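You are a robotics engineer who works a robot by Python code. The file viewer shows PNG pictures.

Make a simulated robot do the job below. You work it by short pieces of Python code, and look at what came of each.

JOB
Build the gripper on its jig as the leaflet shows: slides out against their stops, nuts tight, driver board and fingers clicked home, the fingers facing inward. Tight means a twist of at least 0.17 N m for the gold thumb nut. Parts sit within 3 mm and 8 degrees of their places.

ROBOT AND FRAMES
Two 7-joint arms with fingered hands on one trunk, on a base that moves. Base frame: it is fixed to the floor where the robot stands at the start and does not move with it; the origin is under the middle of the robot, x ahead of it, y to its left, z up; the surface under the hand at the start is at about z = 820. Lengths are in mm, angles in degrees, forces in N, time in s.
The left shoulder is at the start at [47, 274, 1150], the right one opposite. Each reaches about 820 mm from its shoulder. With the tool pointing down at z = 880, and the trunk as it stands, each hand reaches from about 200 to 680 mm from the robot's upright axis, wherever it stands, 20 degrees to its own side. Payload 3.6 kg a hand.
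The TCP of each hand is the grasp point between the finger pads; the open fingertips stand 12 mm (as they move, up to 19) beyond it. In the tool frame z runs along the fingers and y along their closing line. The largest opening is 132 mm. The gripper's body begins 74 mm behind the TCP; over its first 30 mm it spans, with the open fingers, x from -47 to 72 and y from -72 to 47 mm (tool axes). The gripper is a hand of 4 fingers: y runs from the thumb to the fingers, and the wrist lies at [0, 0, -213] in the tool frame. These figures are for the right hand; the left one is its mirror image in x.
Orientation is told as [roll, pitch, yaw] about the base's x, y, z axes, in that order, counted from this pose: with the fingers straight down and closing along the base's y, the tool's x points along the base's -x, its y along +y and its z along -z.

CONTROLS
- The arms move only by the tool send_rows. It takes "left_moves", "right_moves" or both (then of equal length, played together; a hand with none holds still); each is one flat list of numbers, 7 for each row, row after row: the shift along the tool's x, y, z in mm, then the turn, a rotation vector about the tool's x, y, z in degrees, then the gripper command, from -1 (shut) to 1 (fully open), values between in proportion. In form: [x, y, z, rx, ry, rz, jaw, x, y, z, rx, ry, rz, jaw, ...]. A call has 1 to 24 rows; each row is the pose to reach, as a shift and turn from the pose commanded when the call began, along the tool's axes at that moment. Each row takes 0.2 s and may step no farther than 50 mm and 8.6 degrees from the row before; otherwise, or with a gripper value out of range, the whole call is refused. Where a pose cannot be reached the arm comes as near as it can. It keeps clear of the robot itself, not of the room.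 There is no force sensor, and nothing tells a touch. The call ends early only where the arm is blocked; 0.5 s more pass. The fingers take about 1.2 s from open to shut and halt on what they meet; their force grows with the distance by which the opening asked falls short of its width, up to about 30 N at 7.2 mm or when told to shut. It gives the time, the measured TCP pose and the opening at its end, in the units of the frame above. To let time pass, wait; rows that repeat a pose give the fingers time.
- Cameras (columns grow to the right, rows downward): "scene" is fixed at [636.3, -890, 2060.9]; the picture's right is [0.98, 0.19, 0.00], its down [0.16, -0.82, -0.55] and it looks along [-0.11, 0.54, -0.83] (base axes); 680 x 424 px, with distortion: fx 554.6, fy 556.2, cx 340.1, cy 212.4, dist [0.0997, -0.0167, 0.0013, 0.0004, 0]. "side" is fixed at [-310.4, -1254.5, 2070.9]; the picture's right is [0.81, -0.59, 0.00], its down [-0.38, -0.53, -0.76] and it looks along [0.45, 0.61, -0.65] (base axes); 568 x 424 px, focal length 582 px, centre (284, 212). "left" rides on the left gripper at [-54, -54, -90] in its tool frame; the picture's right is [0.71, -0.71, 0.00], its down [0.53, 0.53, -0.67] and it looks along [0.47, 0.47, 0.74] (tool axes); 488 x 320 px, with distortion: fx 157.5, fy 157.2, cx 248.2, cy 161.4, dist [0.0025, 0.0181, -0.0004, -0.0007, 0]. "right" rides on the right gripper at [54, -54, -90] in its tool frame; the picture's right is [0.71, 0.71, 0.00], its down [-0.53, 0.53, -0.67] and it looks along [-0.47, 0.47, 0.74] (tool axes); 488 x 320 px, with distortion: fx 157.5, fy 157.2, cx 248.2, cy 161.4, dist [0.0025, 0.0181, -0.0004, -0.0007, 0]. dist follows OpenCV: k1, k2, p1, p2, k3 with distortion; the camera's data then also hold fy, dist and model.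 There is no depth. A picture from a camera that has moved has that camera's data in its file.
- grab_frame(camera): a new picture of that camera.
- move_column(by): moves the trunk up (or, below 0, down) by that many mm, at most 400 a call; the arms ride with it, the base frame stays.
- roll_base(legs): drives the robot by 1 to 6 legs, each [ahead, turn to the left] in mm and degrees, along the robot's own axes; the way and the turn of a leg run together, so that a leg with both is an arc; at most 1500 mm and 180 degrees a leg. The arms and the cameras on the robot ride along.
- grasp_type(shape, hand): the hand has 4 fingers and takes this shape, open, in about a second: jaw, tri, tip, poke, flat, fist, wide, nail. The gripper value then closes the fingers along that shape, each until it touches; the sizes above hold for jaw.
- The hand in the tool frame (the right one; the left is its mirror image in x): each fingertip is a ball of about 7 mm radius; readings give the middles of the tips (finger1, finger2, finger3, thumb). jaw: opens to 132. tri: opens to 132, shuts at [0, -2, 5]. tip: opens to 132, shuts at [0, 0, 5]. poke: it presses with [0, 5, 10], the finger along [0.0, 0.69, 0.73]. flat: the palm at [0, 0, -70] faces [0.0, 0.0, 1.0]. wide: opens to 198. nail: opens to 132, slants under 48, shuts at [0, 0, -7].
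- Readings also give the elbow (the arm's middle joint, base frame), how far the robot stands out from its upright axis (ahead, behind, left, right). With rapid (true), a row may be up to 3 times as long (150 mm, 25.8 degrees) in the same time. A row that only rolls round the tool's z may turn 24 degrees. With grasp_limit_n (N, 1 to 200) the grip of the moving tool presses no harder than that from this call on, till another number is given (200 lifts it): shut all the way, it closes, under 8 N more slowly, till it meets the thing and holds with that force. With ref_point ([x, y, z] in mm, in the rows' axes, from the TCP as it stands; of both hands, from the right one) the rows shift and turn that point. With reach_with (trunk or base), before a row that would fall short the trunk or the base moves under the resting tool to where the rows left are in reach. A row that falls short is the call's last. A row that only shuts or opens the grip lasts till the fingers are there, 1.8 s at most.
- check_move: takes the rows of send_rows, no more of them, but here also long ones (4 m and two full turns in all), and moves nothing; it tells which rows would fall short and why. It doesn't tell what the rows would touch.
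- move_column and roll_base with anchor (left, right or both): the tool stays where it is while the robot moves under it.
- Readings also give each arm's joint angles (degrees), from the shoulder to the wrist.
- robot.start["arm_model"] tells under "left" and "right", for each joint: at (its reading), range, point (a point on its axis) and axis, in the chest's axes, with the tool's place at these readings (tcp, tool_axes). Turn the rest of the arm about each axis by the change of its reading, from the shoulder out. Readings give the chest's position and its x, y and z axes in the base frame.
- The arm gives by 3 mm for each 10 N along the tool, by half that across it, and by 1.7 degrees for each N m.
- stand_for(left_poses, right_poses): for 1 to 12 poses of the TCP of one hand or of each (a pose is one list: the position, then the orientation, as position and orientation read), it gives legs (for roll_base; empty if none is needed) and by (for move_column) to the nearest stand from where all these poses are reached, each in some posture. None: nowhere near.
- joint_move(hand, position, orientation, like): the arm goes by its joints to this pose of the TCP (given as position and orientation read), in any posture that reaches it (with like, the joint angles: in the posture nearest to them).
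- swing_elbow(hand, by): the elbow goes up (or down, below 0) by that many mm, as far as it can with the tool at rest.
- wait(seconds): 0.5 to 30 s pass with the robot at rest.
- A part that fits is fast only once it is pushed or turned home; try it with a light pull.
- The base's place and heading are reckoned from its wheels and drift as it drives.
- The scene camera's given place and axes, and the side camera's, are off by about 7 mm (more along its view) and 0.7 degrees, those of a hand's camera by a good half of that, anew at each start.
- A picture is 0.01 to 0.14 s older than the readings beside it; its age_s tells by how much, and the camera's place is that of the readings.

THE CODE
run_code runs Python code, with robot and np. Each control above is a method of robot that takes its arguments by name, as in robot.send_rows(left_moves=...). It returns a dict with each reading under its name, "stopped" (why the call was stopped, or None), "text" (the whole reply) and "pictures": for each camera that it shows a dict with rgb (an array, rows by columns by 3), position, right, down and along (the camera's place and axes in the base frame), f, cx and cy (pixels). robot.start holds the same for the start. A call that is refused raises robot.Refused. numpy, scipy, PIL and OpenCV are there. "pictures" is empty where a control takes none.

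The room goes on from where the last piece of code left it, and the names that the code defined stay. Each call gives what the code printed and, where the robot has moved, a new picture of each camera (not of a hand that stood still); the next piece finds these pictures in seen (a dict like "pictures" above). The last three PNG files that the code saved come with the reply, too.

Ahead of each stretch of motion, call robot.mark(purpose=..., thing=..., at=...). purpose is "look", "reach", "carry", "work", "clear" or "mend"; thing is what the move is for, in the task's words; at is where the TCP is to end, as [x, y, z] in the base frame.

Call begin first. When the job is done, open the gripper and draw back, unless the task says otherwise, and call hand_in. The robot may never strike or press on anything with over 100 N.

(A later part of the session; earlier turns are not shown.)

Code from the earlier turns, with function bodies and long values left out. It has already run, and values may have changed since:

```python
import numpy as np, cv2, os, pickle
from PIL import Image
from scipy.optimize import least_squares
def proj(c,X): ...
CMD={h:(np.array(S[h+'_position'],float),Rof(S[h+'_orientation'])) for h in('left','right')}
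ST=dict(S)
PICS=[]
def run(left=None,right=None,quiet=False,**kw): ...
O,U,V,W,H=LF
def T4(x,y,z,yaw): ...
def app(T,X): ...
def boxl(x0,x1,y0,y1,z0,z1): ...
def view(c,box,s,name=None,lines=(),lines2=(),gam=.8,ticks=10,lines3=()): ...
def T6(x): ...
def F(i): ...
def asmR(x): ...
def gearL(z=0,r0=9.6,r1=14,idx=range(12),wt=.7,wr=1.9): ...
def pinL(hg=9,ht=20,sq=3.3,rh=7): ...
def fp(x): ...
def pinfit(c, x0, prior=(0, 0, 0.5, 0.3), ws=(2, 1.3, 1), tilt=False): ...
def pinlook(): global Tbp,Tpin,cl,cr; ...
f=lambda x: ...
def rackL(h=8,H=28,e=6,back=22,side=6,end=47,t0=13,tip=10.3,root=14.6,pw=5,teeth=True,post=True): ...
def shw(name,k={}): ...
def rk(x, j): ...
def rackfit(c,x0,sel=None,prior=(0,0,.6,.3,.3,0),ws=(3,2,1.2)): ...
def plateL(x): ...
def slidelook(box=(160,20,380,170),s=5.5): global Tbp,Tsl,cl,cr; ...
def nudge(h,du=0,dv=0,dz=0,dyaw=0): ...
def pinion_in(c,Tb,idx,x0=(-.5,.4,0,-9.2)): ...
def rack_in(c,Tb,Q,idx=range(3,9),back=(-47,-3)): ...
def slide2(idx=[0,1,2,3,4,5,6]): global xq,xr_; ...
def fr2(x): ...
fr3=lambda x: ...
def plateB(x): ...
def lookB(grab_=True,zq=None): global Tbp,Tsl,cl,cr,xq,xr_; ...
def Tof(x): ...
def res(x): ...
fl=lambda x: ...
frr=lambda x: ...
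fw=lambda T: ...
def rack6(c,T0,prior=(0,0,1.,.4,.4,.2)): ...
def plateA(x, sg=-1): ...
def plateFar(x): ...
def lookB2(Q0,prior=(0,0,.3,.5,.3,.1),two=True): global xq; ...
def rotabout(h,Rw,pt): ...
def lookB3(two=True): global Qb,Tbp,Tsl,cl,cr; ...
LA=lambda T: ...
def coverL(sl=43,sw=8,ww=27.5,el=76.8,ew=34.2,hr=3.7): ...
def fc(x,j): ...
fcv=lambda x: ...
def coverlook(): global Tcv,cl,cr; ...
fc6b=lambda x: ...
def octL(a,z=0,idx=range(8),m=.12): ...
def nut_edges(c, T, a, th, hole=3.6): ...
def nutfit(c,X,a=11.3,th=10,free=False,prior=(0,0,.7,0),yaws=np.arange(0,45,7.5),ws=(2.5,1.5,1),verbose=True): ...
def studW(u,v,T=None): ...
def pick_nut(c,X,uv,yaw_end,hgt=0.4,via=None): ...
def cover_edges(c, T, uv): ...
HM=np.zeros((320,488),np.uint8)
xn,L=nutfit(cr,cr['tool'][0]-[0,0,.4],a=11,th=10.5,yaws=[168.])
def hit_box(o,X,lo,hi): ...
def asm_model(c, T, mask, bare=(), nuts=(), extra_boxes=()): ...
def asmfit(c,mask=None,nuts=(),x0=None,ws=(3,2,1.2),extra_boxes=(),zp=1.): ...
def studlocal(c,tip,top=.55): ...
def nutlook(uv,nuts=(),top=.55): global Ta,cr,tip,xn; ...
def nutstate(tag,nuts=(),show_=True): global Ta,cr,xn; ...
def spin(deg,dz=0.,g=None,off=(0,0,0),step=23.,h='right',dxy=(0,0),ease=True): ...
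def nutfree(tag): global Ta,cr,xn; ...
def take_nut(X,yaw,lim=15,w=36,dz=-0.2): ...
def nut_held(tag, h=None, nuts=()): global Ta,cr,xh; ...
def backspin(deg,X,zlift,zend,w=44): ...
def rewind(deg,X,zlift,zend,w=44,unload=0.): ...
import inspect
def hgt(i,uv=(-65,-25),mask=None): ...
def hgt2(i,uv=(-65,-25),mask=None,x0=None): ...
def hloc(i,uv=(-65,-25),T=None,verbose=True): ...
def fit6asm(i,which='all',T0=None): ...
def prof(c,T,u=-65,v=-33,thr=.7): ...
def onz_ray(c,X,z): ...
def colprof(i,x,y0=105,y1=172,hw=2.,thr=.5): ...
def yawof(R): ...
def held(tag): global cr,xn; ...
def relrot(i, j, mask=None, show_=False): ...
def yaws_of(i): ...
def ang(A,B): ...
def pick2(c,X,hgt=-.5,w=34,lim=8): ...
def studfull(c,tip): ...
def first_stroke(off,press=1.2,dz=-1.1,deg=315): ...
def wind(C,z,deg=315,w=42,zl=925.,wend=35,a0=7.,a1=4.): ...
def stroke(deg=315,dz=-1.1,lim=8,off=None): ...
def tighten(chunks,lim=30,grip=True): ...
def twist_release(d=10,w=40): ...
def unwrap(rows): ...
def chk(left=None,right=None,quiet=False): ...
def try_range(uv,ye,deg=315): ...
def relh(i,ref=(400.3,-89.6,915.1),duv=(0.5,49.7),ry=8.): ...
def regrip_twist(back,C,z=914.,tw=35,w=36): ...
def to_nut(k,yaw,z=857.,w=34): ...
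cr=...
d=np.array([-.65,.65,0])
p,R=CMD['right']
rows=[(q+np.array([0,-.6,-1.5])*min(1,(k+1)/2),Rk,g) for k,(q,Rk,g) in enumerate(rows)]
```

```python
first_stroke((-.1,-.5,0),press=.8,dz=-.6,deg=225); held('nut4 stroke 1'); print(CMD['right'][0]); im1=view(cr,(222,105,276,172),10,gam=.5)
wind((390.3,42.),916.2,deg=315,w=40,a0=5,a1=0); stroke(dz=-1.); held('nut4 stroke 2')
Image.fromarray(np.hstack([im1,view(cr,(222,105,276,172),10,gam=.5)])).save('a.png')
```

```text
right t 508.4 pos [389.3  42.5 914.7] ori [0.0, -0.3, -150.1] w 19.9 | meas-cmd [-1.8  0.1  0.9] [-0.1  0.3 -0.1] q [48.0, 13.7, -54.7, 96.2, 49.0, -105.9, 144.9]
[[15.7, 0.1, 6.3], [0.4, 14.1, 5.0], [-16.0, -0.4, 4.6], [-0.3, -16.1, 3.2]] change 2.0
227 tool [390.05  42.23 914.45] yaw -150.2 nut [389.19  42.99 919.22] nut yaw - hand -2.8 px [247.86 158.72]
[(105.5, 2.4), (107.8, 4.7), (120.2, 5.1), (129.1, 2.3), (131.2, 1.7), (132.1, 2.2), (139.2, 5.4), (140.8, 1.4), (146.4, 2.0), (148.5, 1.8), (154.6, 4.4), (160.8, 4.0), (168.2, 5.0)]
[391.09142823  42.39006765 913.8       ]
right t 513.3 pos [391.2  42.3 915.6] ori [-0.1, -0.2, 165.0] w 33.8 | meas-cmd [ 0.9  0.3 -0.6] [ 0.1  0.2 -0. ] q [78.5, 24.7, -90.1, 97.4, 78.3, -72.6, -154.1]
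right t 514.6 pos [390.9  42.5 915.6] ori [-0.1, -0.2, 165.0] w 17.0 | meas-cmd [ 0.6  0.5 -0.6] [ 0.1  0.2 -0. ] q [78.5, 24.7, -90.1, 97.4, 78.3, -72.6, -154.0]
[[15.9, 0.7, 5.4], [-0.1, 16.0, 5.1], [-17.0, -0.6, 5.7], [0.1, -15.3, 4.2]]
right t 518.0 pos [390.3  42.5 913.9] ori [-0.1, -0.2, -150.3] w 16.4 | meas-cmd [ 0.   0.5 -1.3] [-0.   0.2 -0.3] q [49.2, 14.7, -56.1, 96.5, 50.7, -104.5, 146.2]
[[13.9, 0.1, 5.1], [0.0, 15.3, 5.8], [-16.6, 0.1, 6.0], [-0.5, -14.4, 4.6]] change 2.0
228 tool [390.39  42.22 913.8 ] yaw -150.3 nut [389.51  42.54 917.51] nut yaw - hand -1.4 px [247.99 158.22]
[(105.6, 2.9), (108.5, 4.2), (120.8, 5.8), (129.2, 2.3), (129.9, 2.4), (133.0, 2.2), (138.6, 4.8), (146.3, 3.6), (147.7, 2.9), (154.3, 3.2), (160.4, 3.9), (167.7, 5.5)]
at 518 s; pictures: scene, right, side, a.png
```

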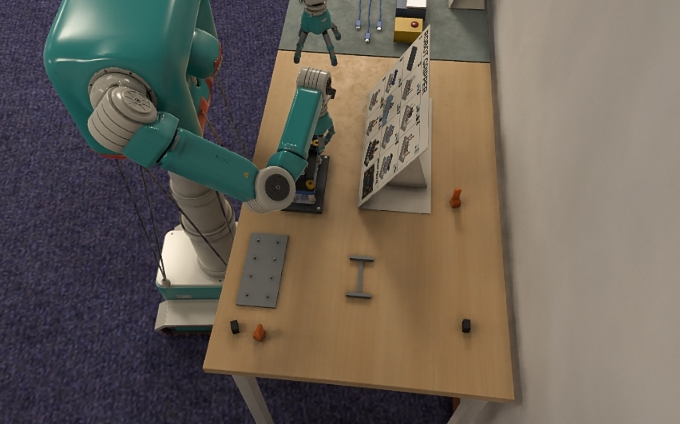

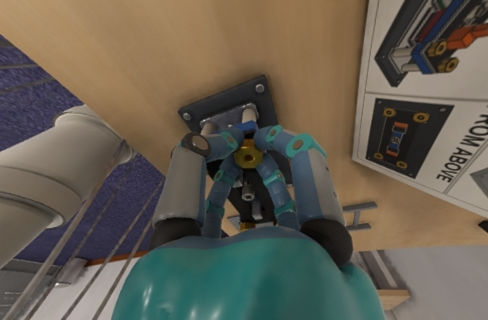

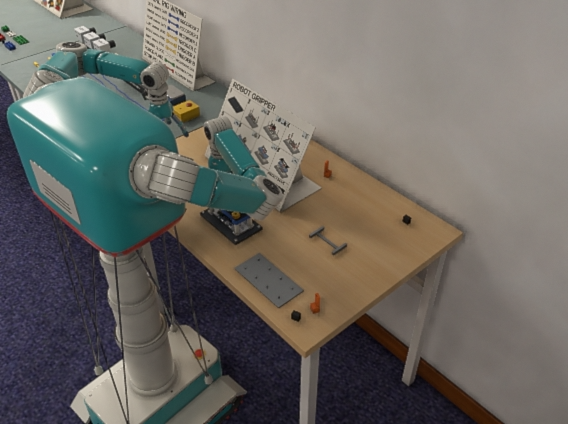

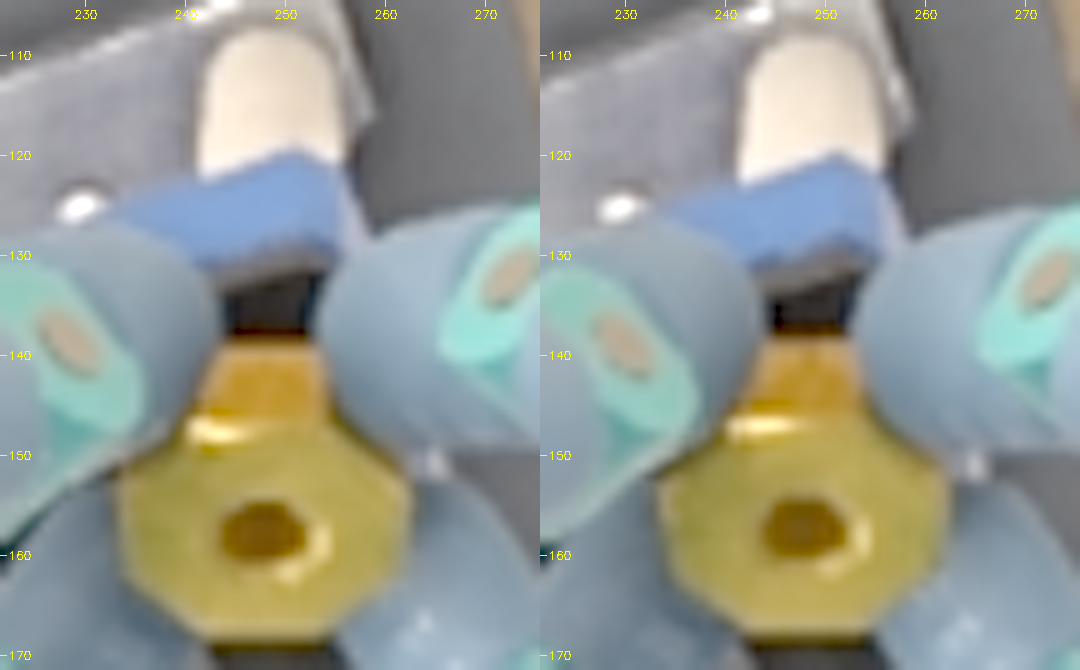

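```python
wind((390.3,42.),916.,deg=315,w=40,a0=5,a1=0); stroke(dz=-.8); held('nut4 stroke 3'); im1=view(cr,(222,105,276,172),10,gam=.5)
wind((390.3,42.),915.5,deg=315,w=40,a0=5,a1=0); stroke(dz=-.8); held('nut4 stroke 4')
Image.fromarray(np.hstack([im1,view(cr,(222,105,276,172),10,gam=.5)])).save('a.png')
```

```text
right t 522.9 pos [392.2  42.4 915.8] ori [-0.1, 0.0, 165.0] w 34.9 | meas-cmd [ 1.9  0.4 -0.2] [ 0.1 -0.  -0. ] q [79.1, 24.5, -90.8, 97.2, 78.6, -72.0, -153.8]
right t 524.2 pos [392.   42.3 915.6] ori [-0.1, 0.0, 164.9] w 17.6 | meas-cmd [ 1.7  0.3 -0.4] [ 0.1 -0.  -0.1] q [79.1, 24.5, -90.8, 97.2, 78.6, -72.0, -153.7]
[[13.7, 0.0, 4.5], [0.1, 17.1, 5.0], [-16.9, 0.1, 6.0], [0.0, -14.4, 5.3]]
right t 527.7 pos [390.7  43.8 915. ] ori [-0.3, 0.0, -150.3] w 16.4 | meas-cmd [ 0.4  1.8 -0.2] [ 0.3  0.1 -0.3] q [49.3, 15.2, -56.6, 96.8, 51.0, -103.8, 146.7]
[[14.6, -0.1, 4.8], [0.5, 15.8, 5.0], [-16.0, -0.2, 5.6], [0.0, -14.4, 5.3]] change 1.3
229 tool [390.53  43.17 914.44] yaw -150.3 nut [389.87  42.68 917.11] nut yaw - hand -0.5 px [248.54 158.05]
[(105.4, 1.2), (106.9, 2.8), (109.1, 3.2), (112.2, 1.1), (121.3, 5.7), (130.1, 2.9), (133.6, 2.4), (138.5, 5.0), (146.2, 1.9), (147.6, 1.7), (154.1, 3.2), (160.3, 4.6), (161.8, 1.4), (167.6, 6.3)]
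right t 532.6 pos [390.8  42.2 915.9] ori [-0.1, 0.1, 164.9] w 34.8 | meas-cmd [0.5 0.2 0.4] [ 0.1 -0.1 -0.1] q [78.1, 24.5, -89.7, 97.4, 77.7, -73.1, -153.8]
right t 534.0 pos [390.4  42.1 915.8] ori [-0.1, 0.1, 164.9] w 16.8 | meas-cmd [0.1 0.1 0.3] [ 0.1 -0.1 -0.1] q [78.1, 24.5, -89.7, 97.4, 77.7, -73.1, -153.7]
[[15.0, 0.2, 5.6], [-0.1, 16.3, 5.9], [-16.1, -0.2, 5.8], [0.2, -15.0, 4.8]]
right t 537.5 pos [390.   42.5 913.8] ori [-0.2, -0.1, -150.1] w 16.3 | meas-cmd [-0.3  0.5 -0.9] [ 0.1  0.2 -0.1] q [48.3, 14.3, -55.3, 96.5, 49.7, -105.0, 145.5]
[[15.0, 0.2, 5.6], [0.2, 16.0, 4.9], [-16.1, -0.2, 5.8], [0.2, -15.0, 4.8]] change 1.0
230 tool [389.86  42.19 913.98] yaw -150.1 nut [389.54  42.03 916.01] nut yaw - hand 2.0 px [248.84 157.14]
[(106.8, 1.9), (108.7, 3.7), (112.4, 1.0), (121.0, 5.5), (130.0, 2.6), (133.6, 2.5), (137.9, 4.6), (145.2, 2.0), (146.6, 1.7), (153.2, 2.9), (159.4, 5.7), (160.8, 1.9), (166.6, 6.0)]
at 537 s; pictures: scene, side, a.png
```

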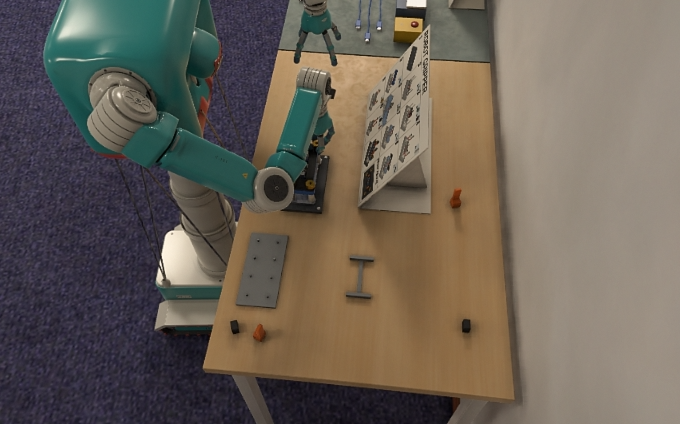

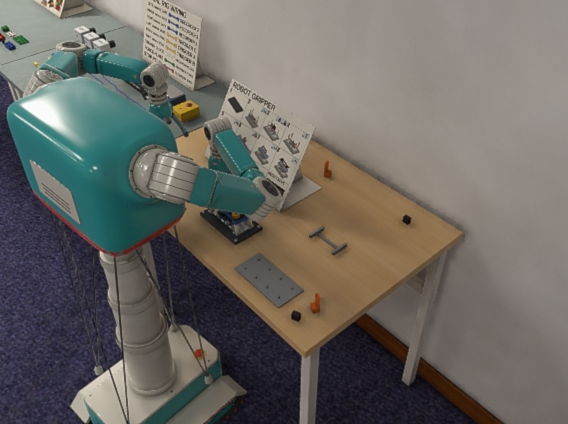

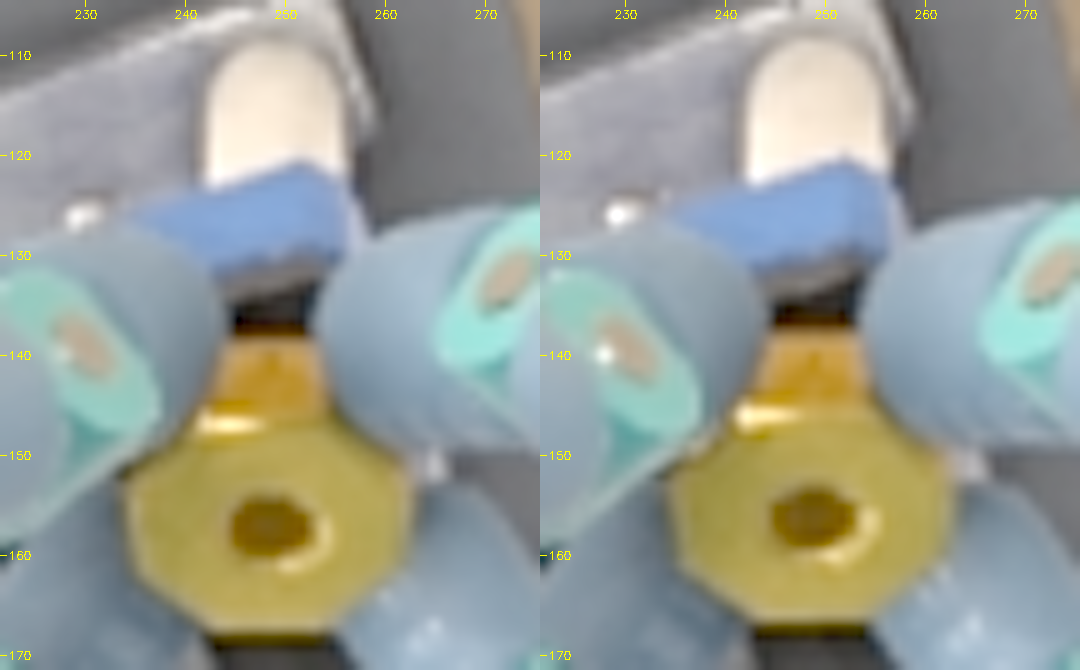

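```python
wind((390.2,42.),915.,deg=317,w=40,a0=5,a1=0); tighten([200,135])
```

```text
right t 542.4 pos [389.1  42.5 914. ] ori [0.0, -0.1, 167.2] w 34.4 | meas-cmd [-1.1  0.5 -1. ] [0.  0.1 0.2] q [78.8, 24.4, -90.8, 97.2, 78.4, -72.0, -155.7]
right t 544.4 pos [389.3  42.3 914.2] ori [0.0, -0.1, 167.1] w 16.2 | meas-cmd [-0.9  0.3 -0.8] [0.  0.1 0.1] q [78.8, 24.5, -90.8, 97.3, 78.4, -72.0, -155.7]
[[14.0, -0.5, 5.6], [-0.6, 15.4, 4.6], [-14.9, 0.2, 5.5], [-0.2, -13.7, 5.6]]
231 tool [389.69  41.89 912.73] yaw -33.3 nut [389.94  41.8  915.73] nut yaw - hand -1.5 px [249.02 157.92]
[(108.6, 2.9), (145.7, 4.0), (147.2, 3.0), (153.9, 5.2), (160.3, 4.1), (167.2, 3.2)]
turned 200 lag -0.35 read -0.3 rel -1.5 [[14.0, -0.5, 5.6], [-0.6, 15.4, 4.6], [-14.9, 0.2, 5.5], [-0.2, -13.7, 5.6]] q7 38.9
232 tool [390.66  41.21 913.09] yaw -167.6 nut [389.61  40.37 914.81] nut yaw - hand 1.9 px [248.64 157.87]
[(105.9, 1.8), (106.9, 1.5), (109.0, 2.0), (109.8, 1.8), (112.4, 1.2), (119.2, 1.1), (120.7, 6.3), (130.1, 2.7), (133.0, 2.0), (138.5, 3.2), (148.5, 3.4), (154.1, 5.2), (160.8, 2.2), (162.3, 3.5), (167.5, 6.8), (169.6, 2.4)]
turned 335 lag 0.37 read 0.4 rel 1.9 [[13.2, -0.2, 4.4], [-0.5, 13.1, 2.8], [-12.8, -0.2, 3.8], [-0.3, -12.0, 3.3]] q7 161.8
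at 549 s; pictures: scene, right, side, a.png
```

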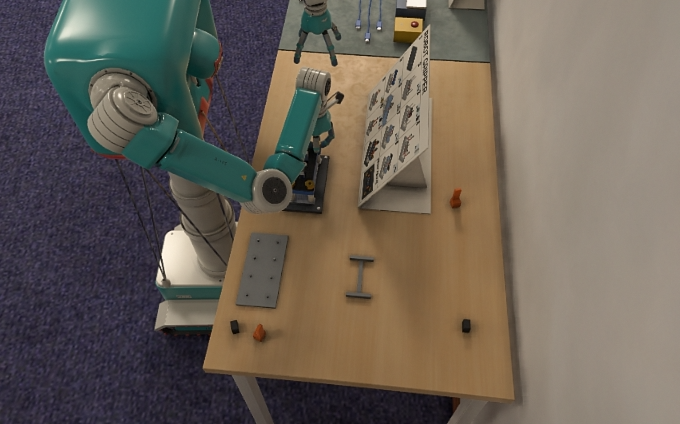

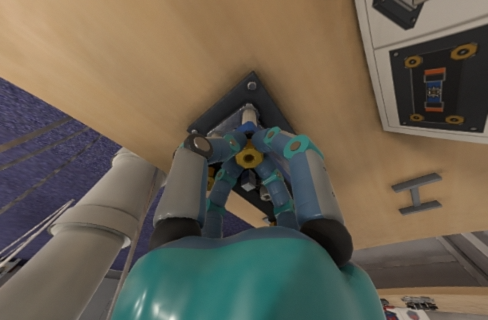

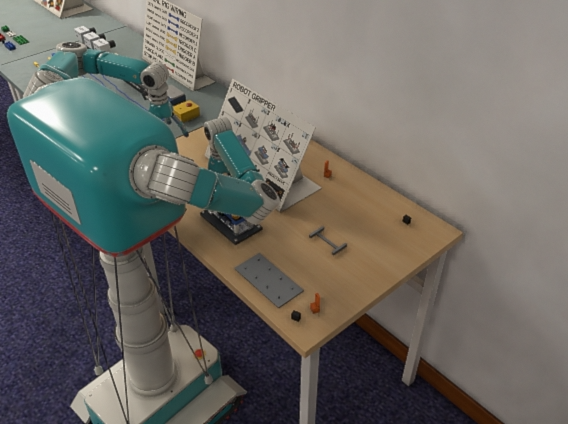

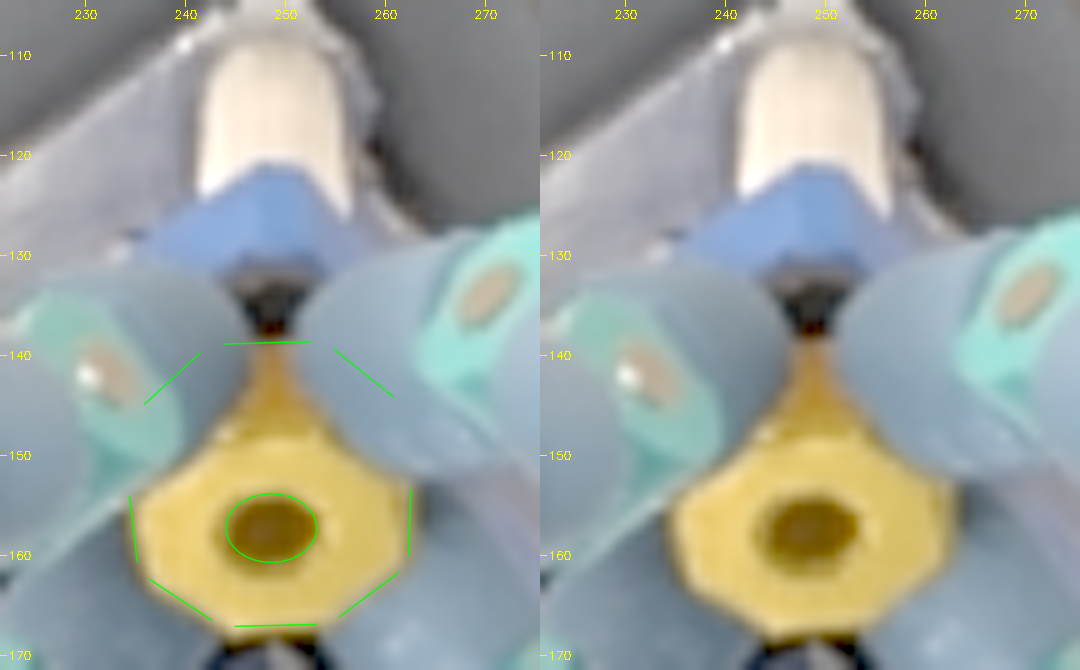

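```python
twist_release(0,w=36); rel_=(xn[3]-yawof(cr['tool'][1])+22.5)%45-22.5; print(rel_)
regrip_twist(45+rel_,(390.1,41.8),tw=48+rel_)
```

```text
233 tool [390.66  41.21 913.09] yaw -167.6 nut [389.62  40.41 914.86] nut yaw - hand 1.6 px [248.62 157.87]
[(106.0, 1.8), (107.0, 1.6), (109.0, 2.0), (109.9, 1.9), (112.3, 1.2), (119.2, 1.1), (120.7, 6.5), (130.1, 2.8), (133.0, 2.0), (138.5, 3.3), (148.5, 3.6), (154.1, 5.4), (160.8, 2.3), (162.3, 3.6), (167.5, 7.0), (169.6, 2.5)]
right t 551.1 pos [390.5  41.7 914.4] ori [-0.1, 0.1, -167.9] w 36.3 | meas-cmd [ 0.3 -0.3  0.2] [ 0.1 -0.1  0.1] q [46.9, 13.3, -53.6, 96.8, 47.6, -106.7, 162.0]
234 tool [389.73  41.59 914.04] yaw -167.9 nut [388.77  42.22 915.86] nut yaw - hand 7.7 px [247.73 156.71]
[(105.9, 2.5), (108.8, 2.9), (120.0, 6.0), (128.8, 2.5), (132.1, 1.9), (137.5, 5.1), (146.6, 2.7), (152.7, 5.9), (159.7, 3.2), (161.0, 2.0), (166.2, 6.9), (168.4, 2.5)]
233 234 n 156 rot [ 0.016 -0.129 -0.235] shift [0.5  0.43 0.83] med 0.101 | cmd diff 0.0
(-167.63, -168.0) (-167.93, -168.0) nut yaw 19.8 twist ~ 0.14 0.18
7.747866794817469
right t 552.4 pos [390.7  42.4 913.4] ori [0.1, -0.2, -114.9] w 33.7 | meas-cmd [ 0.6  0.6 -0.6] [-0.2 -0.   0.4] q [54.0, 18.0, -62.2, 97.0, 56.3, -99.3, 115.2]
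right t 554.8 pos [390.2  42.  912.9] ori [0.0, -0.2, -115.2] w 19.0 | meas-cmd [ 0.1  0.2 -1.1] [-0.2  0.1  0.1] q [54.0, 17.8, -62.2, 96.7, 56.3, -99.3, 115.3]
[[15.0, -0.2, 5.0], [0.2, 14.2, 3.9], [-13.9, -0.8, 5.2], [0.1, -14.6, 4.4]]
right t 556.8 pos [390.1  41.8 913.3] ori [0.3, -0.1, -170.6] w 19.1 | meas-cmd [ 0.   0.  -0.7] [-0.3  0.1  0.4] q [46.5, 12.8, -53.3, 96.6, 47.0, -107.2, 164.2]
[[14.2, -0.1, 3.6], [0.2, 14.2, 3.9], [-13.9, -0.8, 5.2], [0.2, -13.8, 3.6]]
235 tool [389.92  41.65 913.86] yaw -170.5 nut [389.25  41.82 915.46] nut yaw - hand 2.1 px [248.38 156.8 ]
[(106.0, 1.7), (108.1, 2.9), (118.2, 1.2), (119.6, 7.6), (121.7, 1.0), (128.9, 2.5), (131.9, 2.0), (137.7, 4.1), (147.3, 3.9), (152.9, 5.2), (159.6, 3.3), (161.7, 2.6), (166.5, 7.4), (168.7, 2.4)]
right t 558.7 pos [390.4  41.4 914.5] ori [0.2, 0.0, -171.2] w 37.8 | meas-cmd [ 0.3 -0.4  0.5] [-0.2 -0.  -0.2] q [46.4, 12.8, -53.0, 96.6, 46.9, -107.4, 164.8]
236 tool [390.45  41.38 914.68] yaw -171.3 nut [390.13  42.16 916.  ] nut yaw - hand 7.5 px [248.28 155.88]
[(106.0, 1.7), (108.0, 2.6), (119.3, 5.8), (128.6, 3.3), (131.4, 2.2), (136.7, 5.7), (146.0, 3.4), (151.9, 6.4), (158.5, 3.3), (160.3, 3.1), (165.3, 6.5), (167.7, 1.9)]
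235 236 n 181 rot [ 0.117 -0.062 -0.736] shift [ 0.68 -0.02  1.39] med 0.135 | cmd diff 0.0
(-170.54, -171.0) (-171.28, -171.0) nut yaw 16.3 twist ~ 0.43 0.44
at 559 s; pictures: scene, right, side, a.png
```

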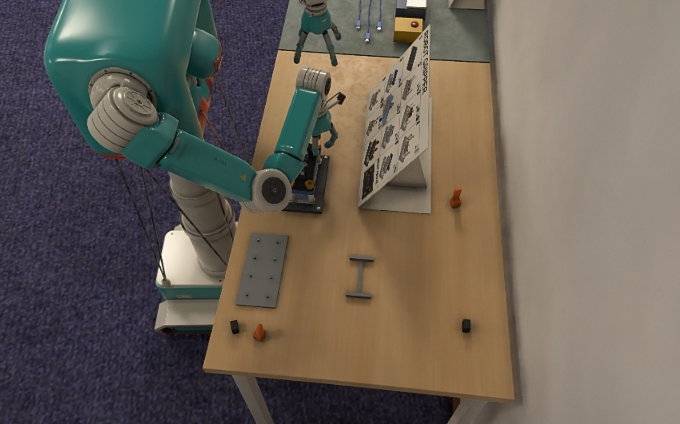

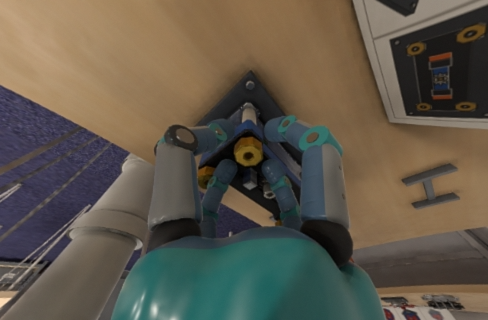

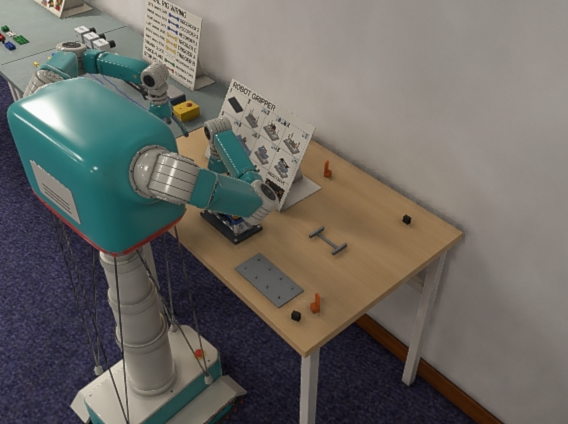

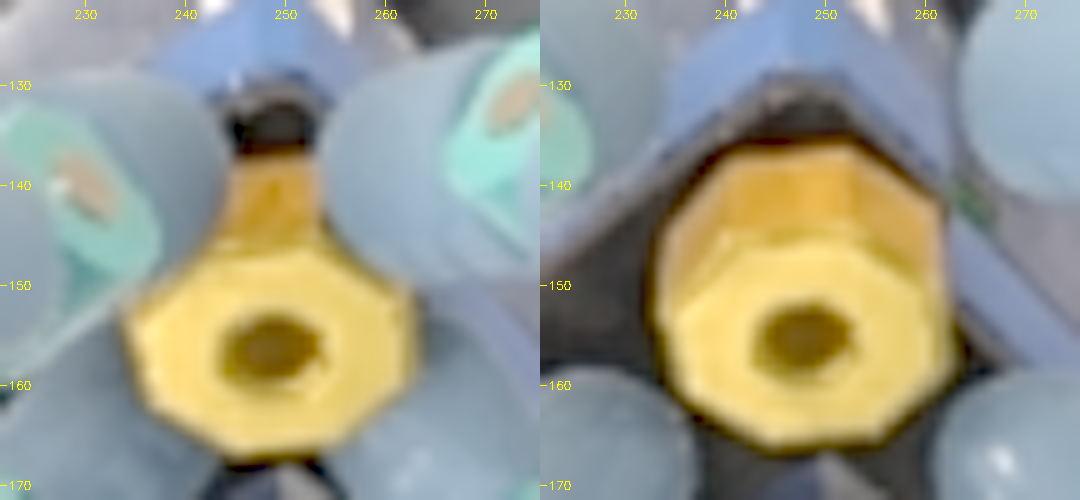

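```python
print(O,U,V)
c=F(226); a=view(c,(0,10,140,250),5,gam=.7,ticks=0); a=np.ascontiguousarray(np.rot90(a,-1))
c=F(228); b=view(c,(345,0,488,230),5,gam=.7,ticks=0); b=np.ascontiguousarray(np.rot90(b,1))
Image.fromarray(a).save('a.png'); Image.fromarray(b).save('b.png')
view(F(222),(0,0,200,140),7,'c.png',gam=.7);
```

```text
[ 633.86574948  393.18987134 1078.36937752] [ 0.09412888 -0.99556002  0.        ] [-0.5117108  -0.04838158 -0.85779443]
at 559 s; pictures: a.png, b.png, c.png
```

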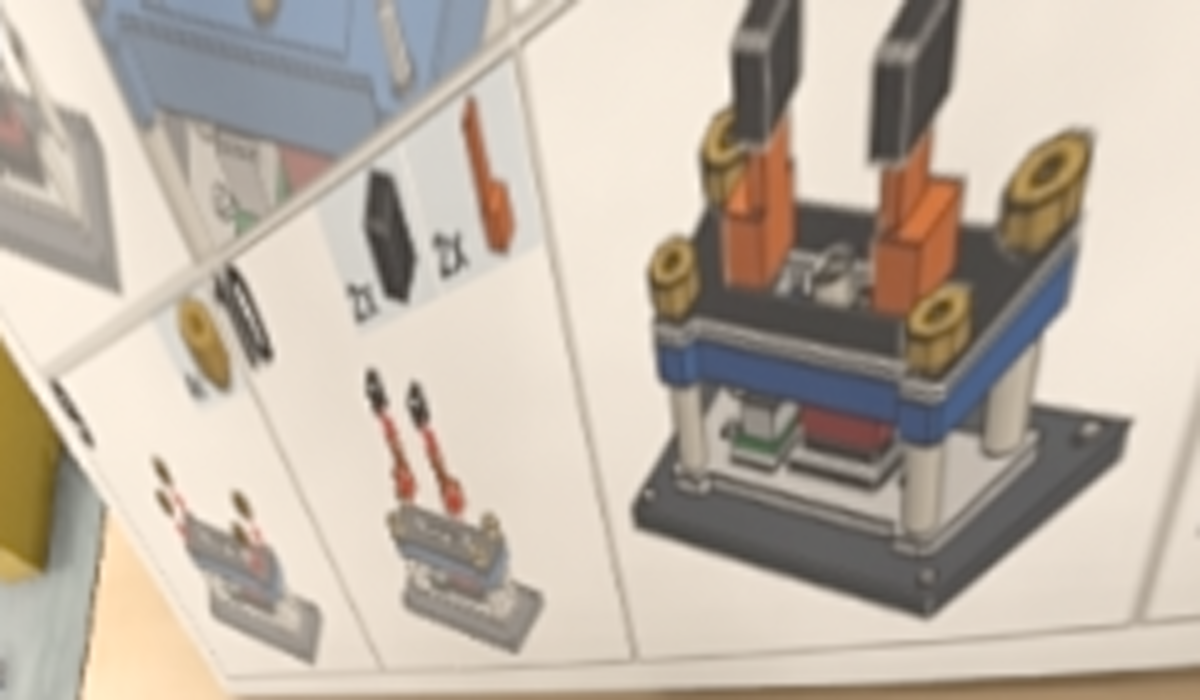

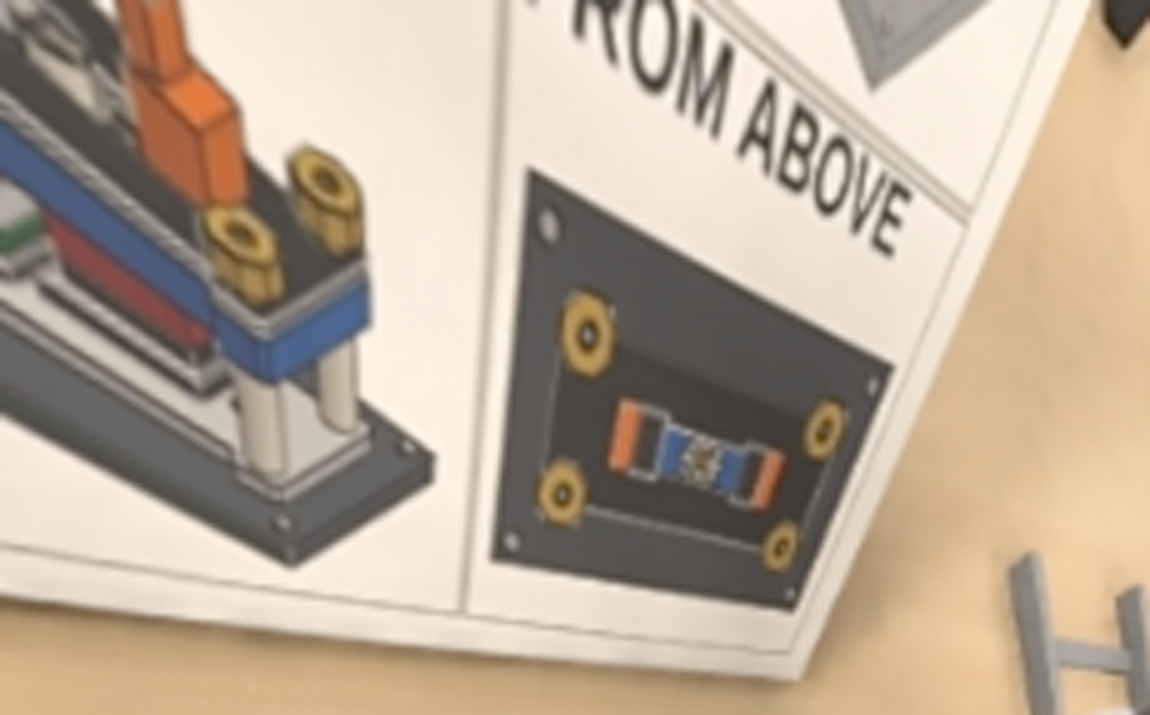

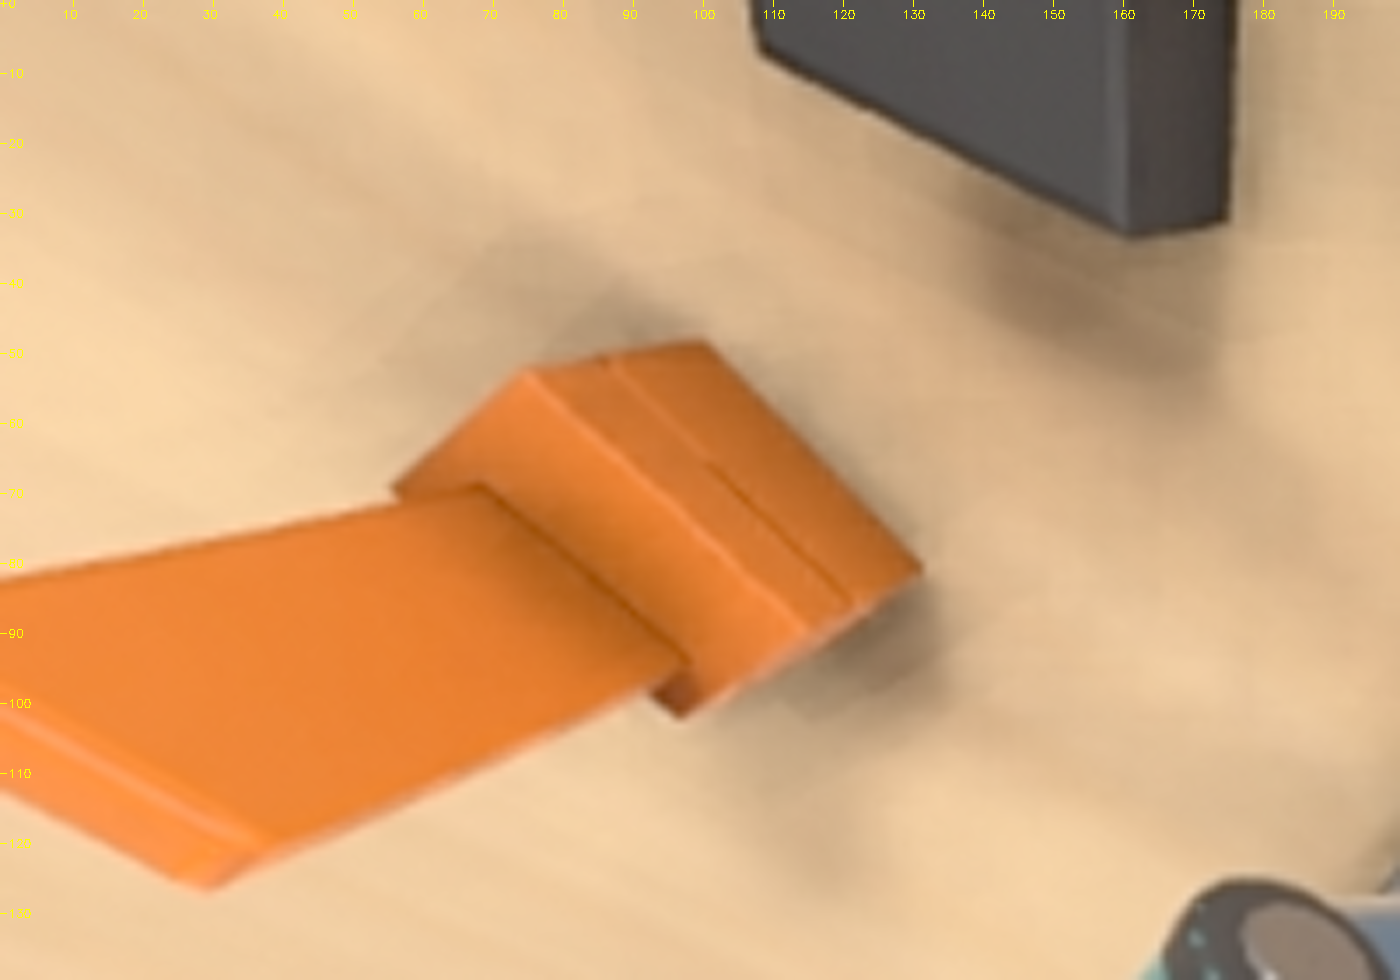

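```python
def crop_at(i,X,r,s,lines=(),gam=.7,lines2=()):
    c=F(i); q=proj(c,[X])[0]
    if not np.isfinite(q).all(): return None
    x0,y0=int(q[0]-r),int(q[1]-r); H_,W_=c['rgb'].shape[:2]; x0=min(max(x0,0),W_-2*r); y0=min(max(y0,0),H_-2*r)
    return view(c,(x0,y0,x0+2*r,y0+2*r),s,gam=gam,lines=lines,lines2=lines2)
def seen_in(X,cams=('right','left'),start=0):
    out=[]
    for i in range(start,len(PICS)):
        if PICS[i]['cam'] not in cams: continue
        c=F(i); q=proj(c,[X])[0]; o=np.array(c['position']); d=np.asarray(X)-o
        if np.isfinite(q).all() and 5<q[0]<483 and 5<q[1]<315 and d@np.array(c['along'])>.35*np.linalg.norm(d) and not (PICS[i]['cam']=='right' and HM[int(q[1]),int(q[0])]):
            out.append((i,PICS[i]['cam'][0],int(np.linalg.norm(d)),int(np.degrees(np.arctan2(d[1],d[0]))),q.round().astype(int).tolist()))
    return out
for nm,X in(('finger',[360,-470,845]),('pad',[298,-465,835])):
    print(nm,sorted(seen_in(X),key=lambda r:r[2])[:22])
for nm,X in(('far finger',[775,-30,845]),('far pad',[828,-355,835])):
    print(nm,sorted(seen_in(X),key=lambda r:r[2])[:16])
```

```text
finger [(222, 'r', 150, -27, [84, 76]), (160, 'r', 316, -93, [455, 208]), (14, 'r', 338, -101, [82, 134]), (15, 'r', 339, -101, [82, 134]), (1, 'r', 406, -50, [182, 6]), (205, 'r', 450, -98, [446, 190]), (207, 'r', 450, -98, [451, 195]), (206, 'r', 451, -98, [448, 192]), (171, 'r', 454, -106, [457, 196]), (172, 'r', 454, -106, [456, 196]), (175, 'r', 454, -106, [454, 197]), (169, 'r', 455, -106, [455, 193]), (177, 'r', 456, -106, [453, 198]), (167, 'r', 461, -105, [417, 209]), (168, 'r', 461, -105, [417, 209]), (163, 'r', 470, -104, [389, 218]), (162, 'r', 471, -104, [388, 216]), (161, 'r', 472, -104, [389, 213]), (145, 'r', 488, -83, [95, 227]), (143, 'r', 489, -83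, [96, 225]), (141, 'r', 492, -83, [98, 221]), (131, 'l', 493, -98, [351, 241])]
pad [(160, 'r', 324, -104, [388, 219]), (14, 'r', 356, -114, [22, 93]), (15, 'r', 356, -113, [21, 92]), (205, 'r', 463, -107, [401, 202]), (206, 'r', 463, -107, [403, 204]), (207, 'r', 463, -107, [404, 206]), (172, 'r', 473, -114, [411, 208]), (175, 'r', 473, -114, [409, 209]), (169, 'r', 474, -114, [411, 206]), (171, 'r', 474, -114, [412, 208]), (177, 'r', 475, -113, [408, 210]), (167, 'r', 480, -113, [380, 218]), (168, 'r', 480, -113, [381, 218]), (143, 'r', 485, -91, [60, 209]), (145, 'r', 485, -91, [60, 211]), (163, 'r', 487, -112, [358, 224]), (141, 'r', 488, -91, [64, 205]), (161, 'r', 489, -111, [358, 220]), (162, 'r', 489, -112, [357, 223]), (139, 'r', 492, -91, [71, 201]), (131, 'l', 504, -105, [323, 243]), (147, 'r', 504, -92, [75, 193])]
far finger [(29, 'r', 272, 71, [23, 132]), (30, 'r', 273, 72, [24, 136]), (150, 'r', 396, 58, [111, 260]), (151, 'r', 400, 58, [116, 249]), (149, 'r', 402, 58, [119, 252]), (15, 'r', 447, 25, [480, 154]), (164, 'r', 470, 16, [136, 228]), (51, 'r', 472, 3, [59, 251]), (53, 'r', 472, 3, [59, 251]), (52, 'r', 473, 3, [59, 250]), (54, 'r', 473, 3, [59, 251]), (50, 'r', 475, 3, [61, 246]), (49, 'r', 486, 2, [76, 228]), (143, 'r', 493, -2, [367, 226]), (145, 'r', 494, -2, [367, 228]), (58, 'r', 496, 46, [95, 264])]
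far pad [(222, 'r', 577, 6, [88, 265]), (181, 'r', 586, -37, [390, 239]), (5, 'r', 604, -43, [75, 131]), (8, 'r', 604, -43, [75, 131]), (93, 'l', 633, -40, [412, 253]), (95, 'l', 633, -40, [412, 253]), (91, 'l', 640, -40, [406, 244]), (87, 'l', 643, -41, [402, 237]), (89, 'l', 643, -40, [405, 241]), (231, 'r', 664, -36, [60, 241]), (1, 'r', 672, 2, [146, 170]), (10, 'r', 673, -33, [112, 248]), (137, 'l', 771, -49, [367, 250]), (140, 'l', 771, -49, [367, 250]), (142, 'l', 771, -49, [367, 250]), (144, 'l', 771, -49, [367, 250])]
at 559 s; pictures: none, as the robot has not moved
```

```python
def sheet(items,name,r=36,s=6,cols=4):
    ims=[]
    for it in items:
        i,X=it[:2]; im=crop_at(i,X,it[3] if len(it)>3 else r,s*r/(it[3] if len(it)>3 else r),lines=it[2] if len(it)>2 else ())
        im=cv2.resize(im,(2*r*s,2*r*s)); cv2.putText(im,str(i),(30,60),0,.9,(255,0,255),2); ims.append(im)
    while len(ims)%cols: ims.append(np.zeros_like(ims[0]))
    Image.fromarray(np.vstack([np.hstack(ims[k:k+cols]) for k in range(0,len(ims),cols)])).save(name)
fN=[360,-470,845]; pN=[298,-465,835]; fF=[775,-30,845]; pF=[828,-355,835]
sheet([(160,fN),(14,fN),(1,fN),(205,fN),(160,pN),(14,pN),(205,pN),(143,fN)],'a.png')
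sheet([(29,fF),(150,fF,(),24),(164,fF,(),24),(143,fF,(),24),(222,pF,(),18),(181,pF,(),18),(231,pF,(),18),(1,pF,(),18)],'b.png')
```

```text
at 559 s; pictures: a.png, b.png
```

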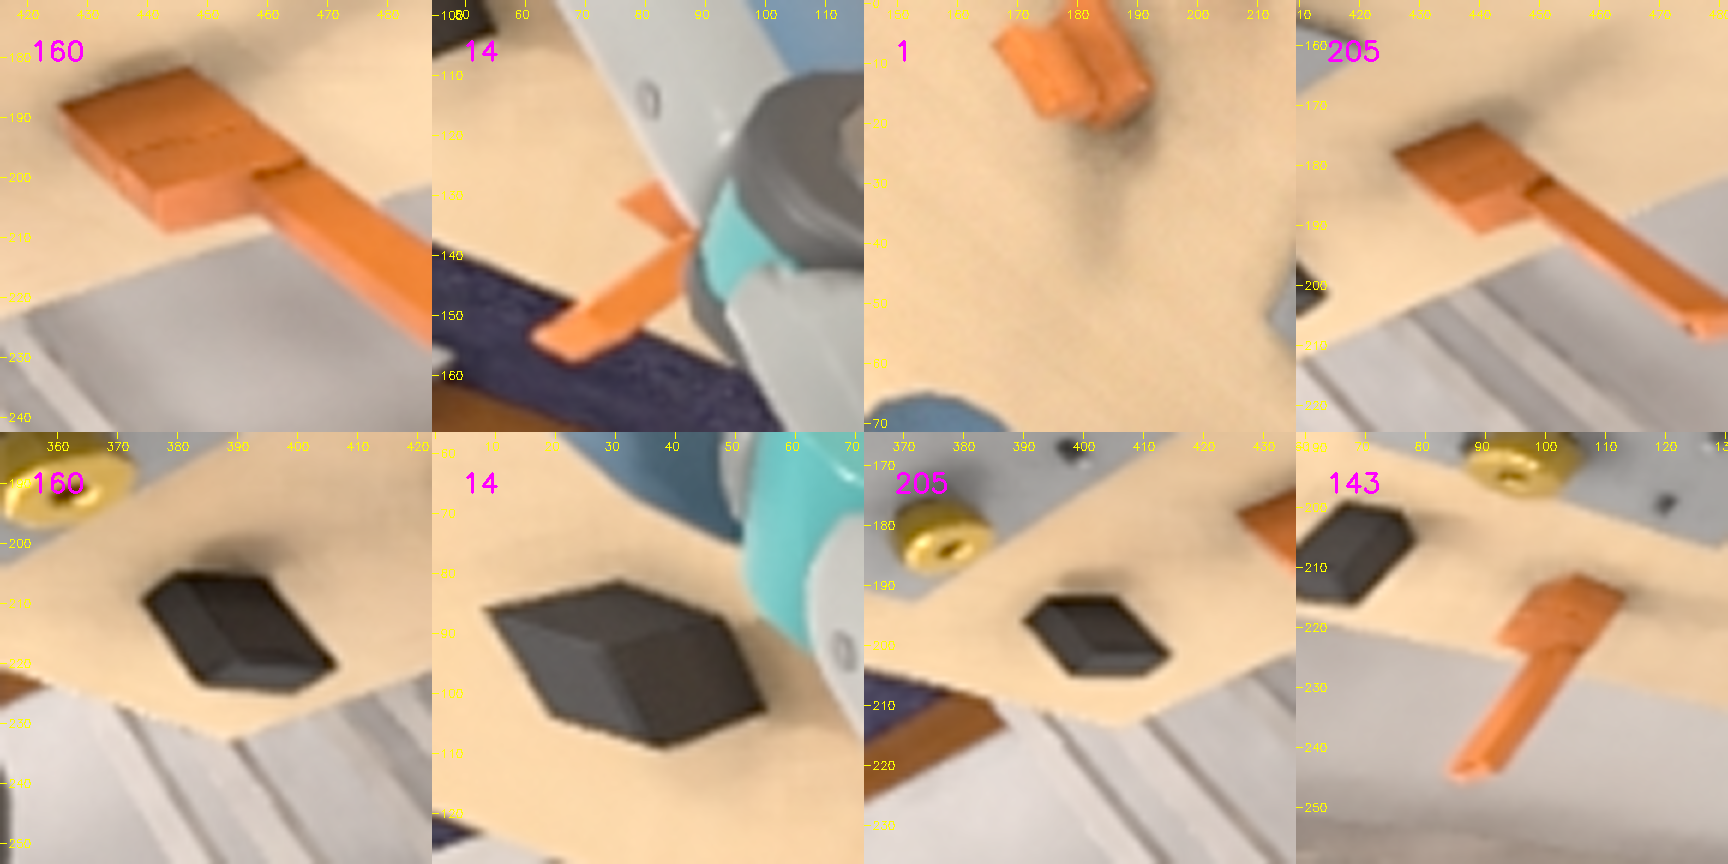

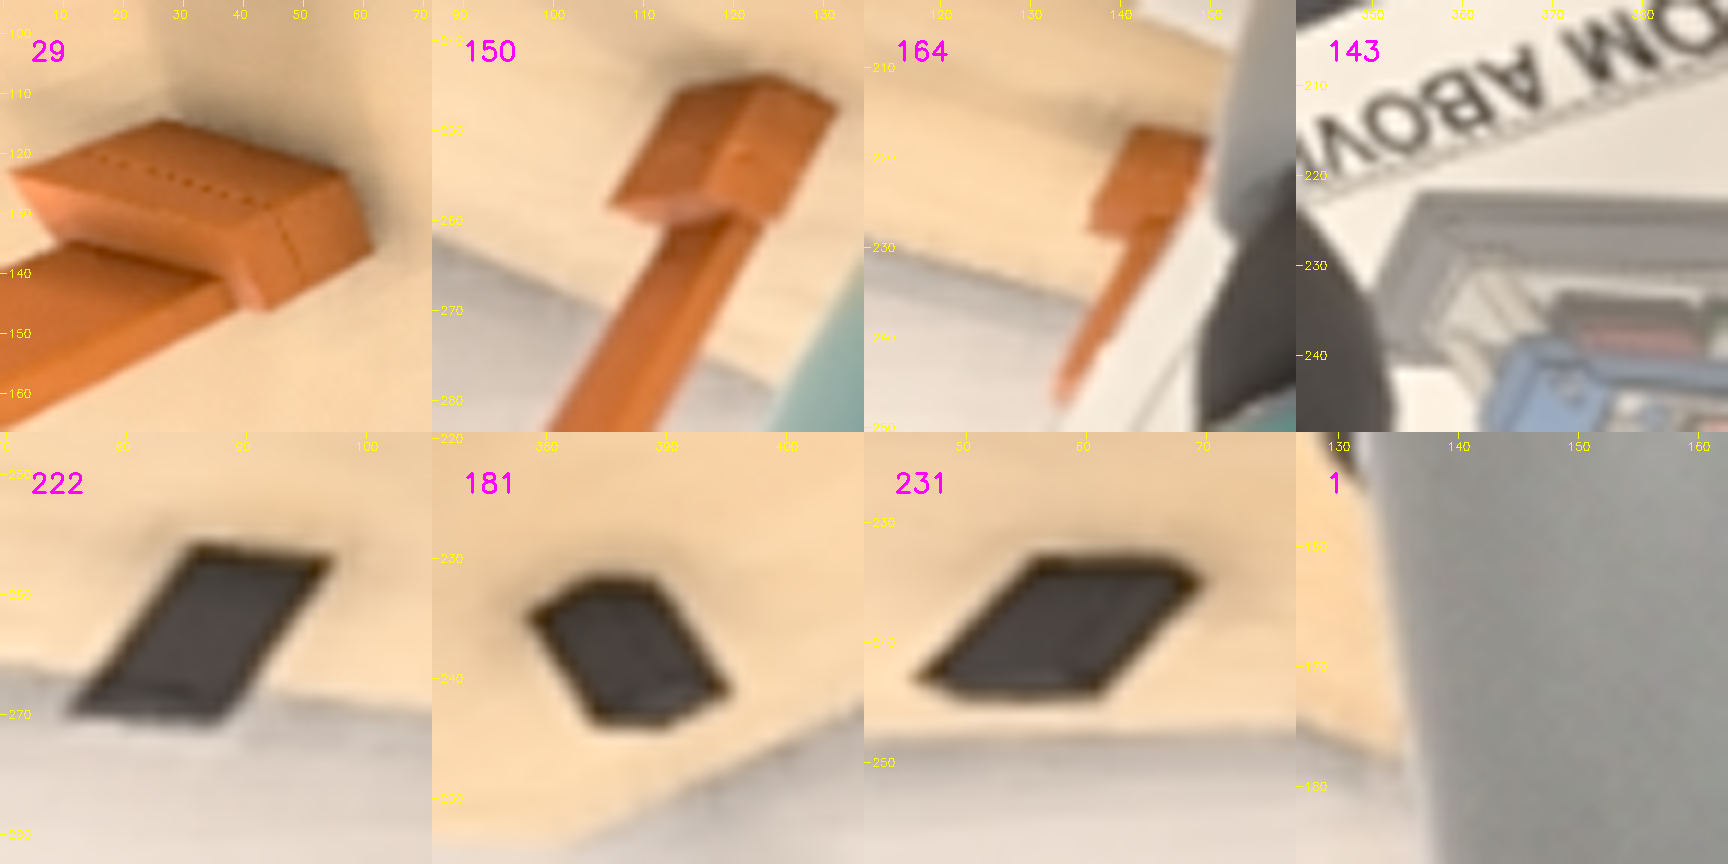

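```python
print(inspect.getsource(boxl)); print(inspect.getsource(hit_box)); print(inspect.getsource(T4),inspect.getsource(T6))
c=F(222)
def fpts(x):
    T=T4(x[0],x[1],821,x[2]); a,b,hb,b0,b1,wb,Ht=x[3:]
    return app(T,np.array([[-a,-b,0],[-a,b,0],[-a,-b,hb],[-a,b,hb],[a,-b,hb],[a,b,hb],[b0,-wb,hb],[b0,wb,hb],[b0,wb,Ht],[b1,wb,Ht]]))
obs=np.array([(100.4,48.2),(131.4,80.9),(75.3,52.1),(115.6,91.),(55.4,69.1),(97.1,102.1),(68.6,68.7),(98.4,93.9),(38.9,120.3),(29.6,126.7)])
s=least_squares(lambda x:(proj(c,fpts(x))-obs).ravel(),[360,-470,0,10,12,20,3,9,8,60]); print(s.x.round(2),np.abs(s.fun).max()); xf0=s.x
```

```text
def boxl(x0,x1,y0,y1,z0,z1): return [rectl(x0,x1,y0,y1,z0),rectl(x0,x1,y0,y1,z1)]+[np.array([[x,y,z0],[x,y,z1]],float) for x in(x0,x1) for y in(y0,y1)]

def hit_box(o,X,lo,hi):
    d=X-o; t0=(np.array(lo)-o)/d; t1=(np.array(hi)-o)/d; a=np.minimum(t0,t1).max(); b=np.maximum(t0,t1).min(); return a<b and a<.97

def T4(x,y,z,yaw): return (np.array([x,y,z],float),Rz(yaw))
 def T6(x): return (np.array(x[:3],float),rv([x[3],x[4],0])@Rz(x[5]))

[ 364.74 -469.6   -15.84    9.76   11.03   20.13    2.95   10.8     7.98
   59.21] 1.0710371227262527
at 559 s; pictures: none, as the robot has not moved
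```

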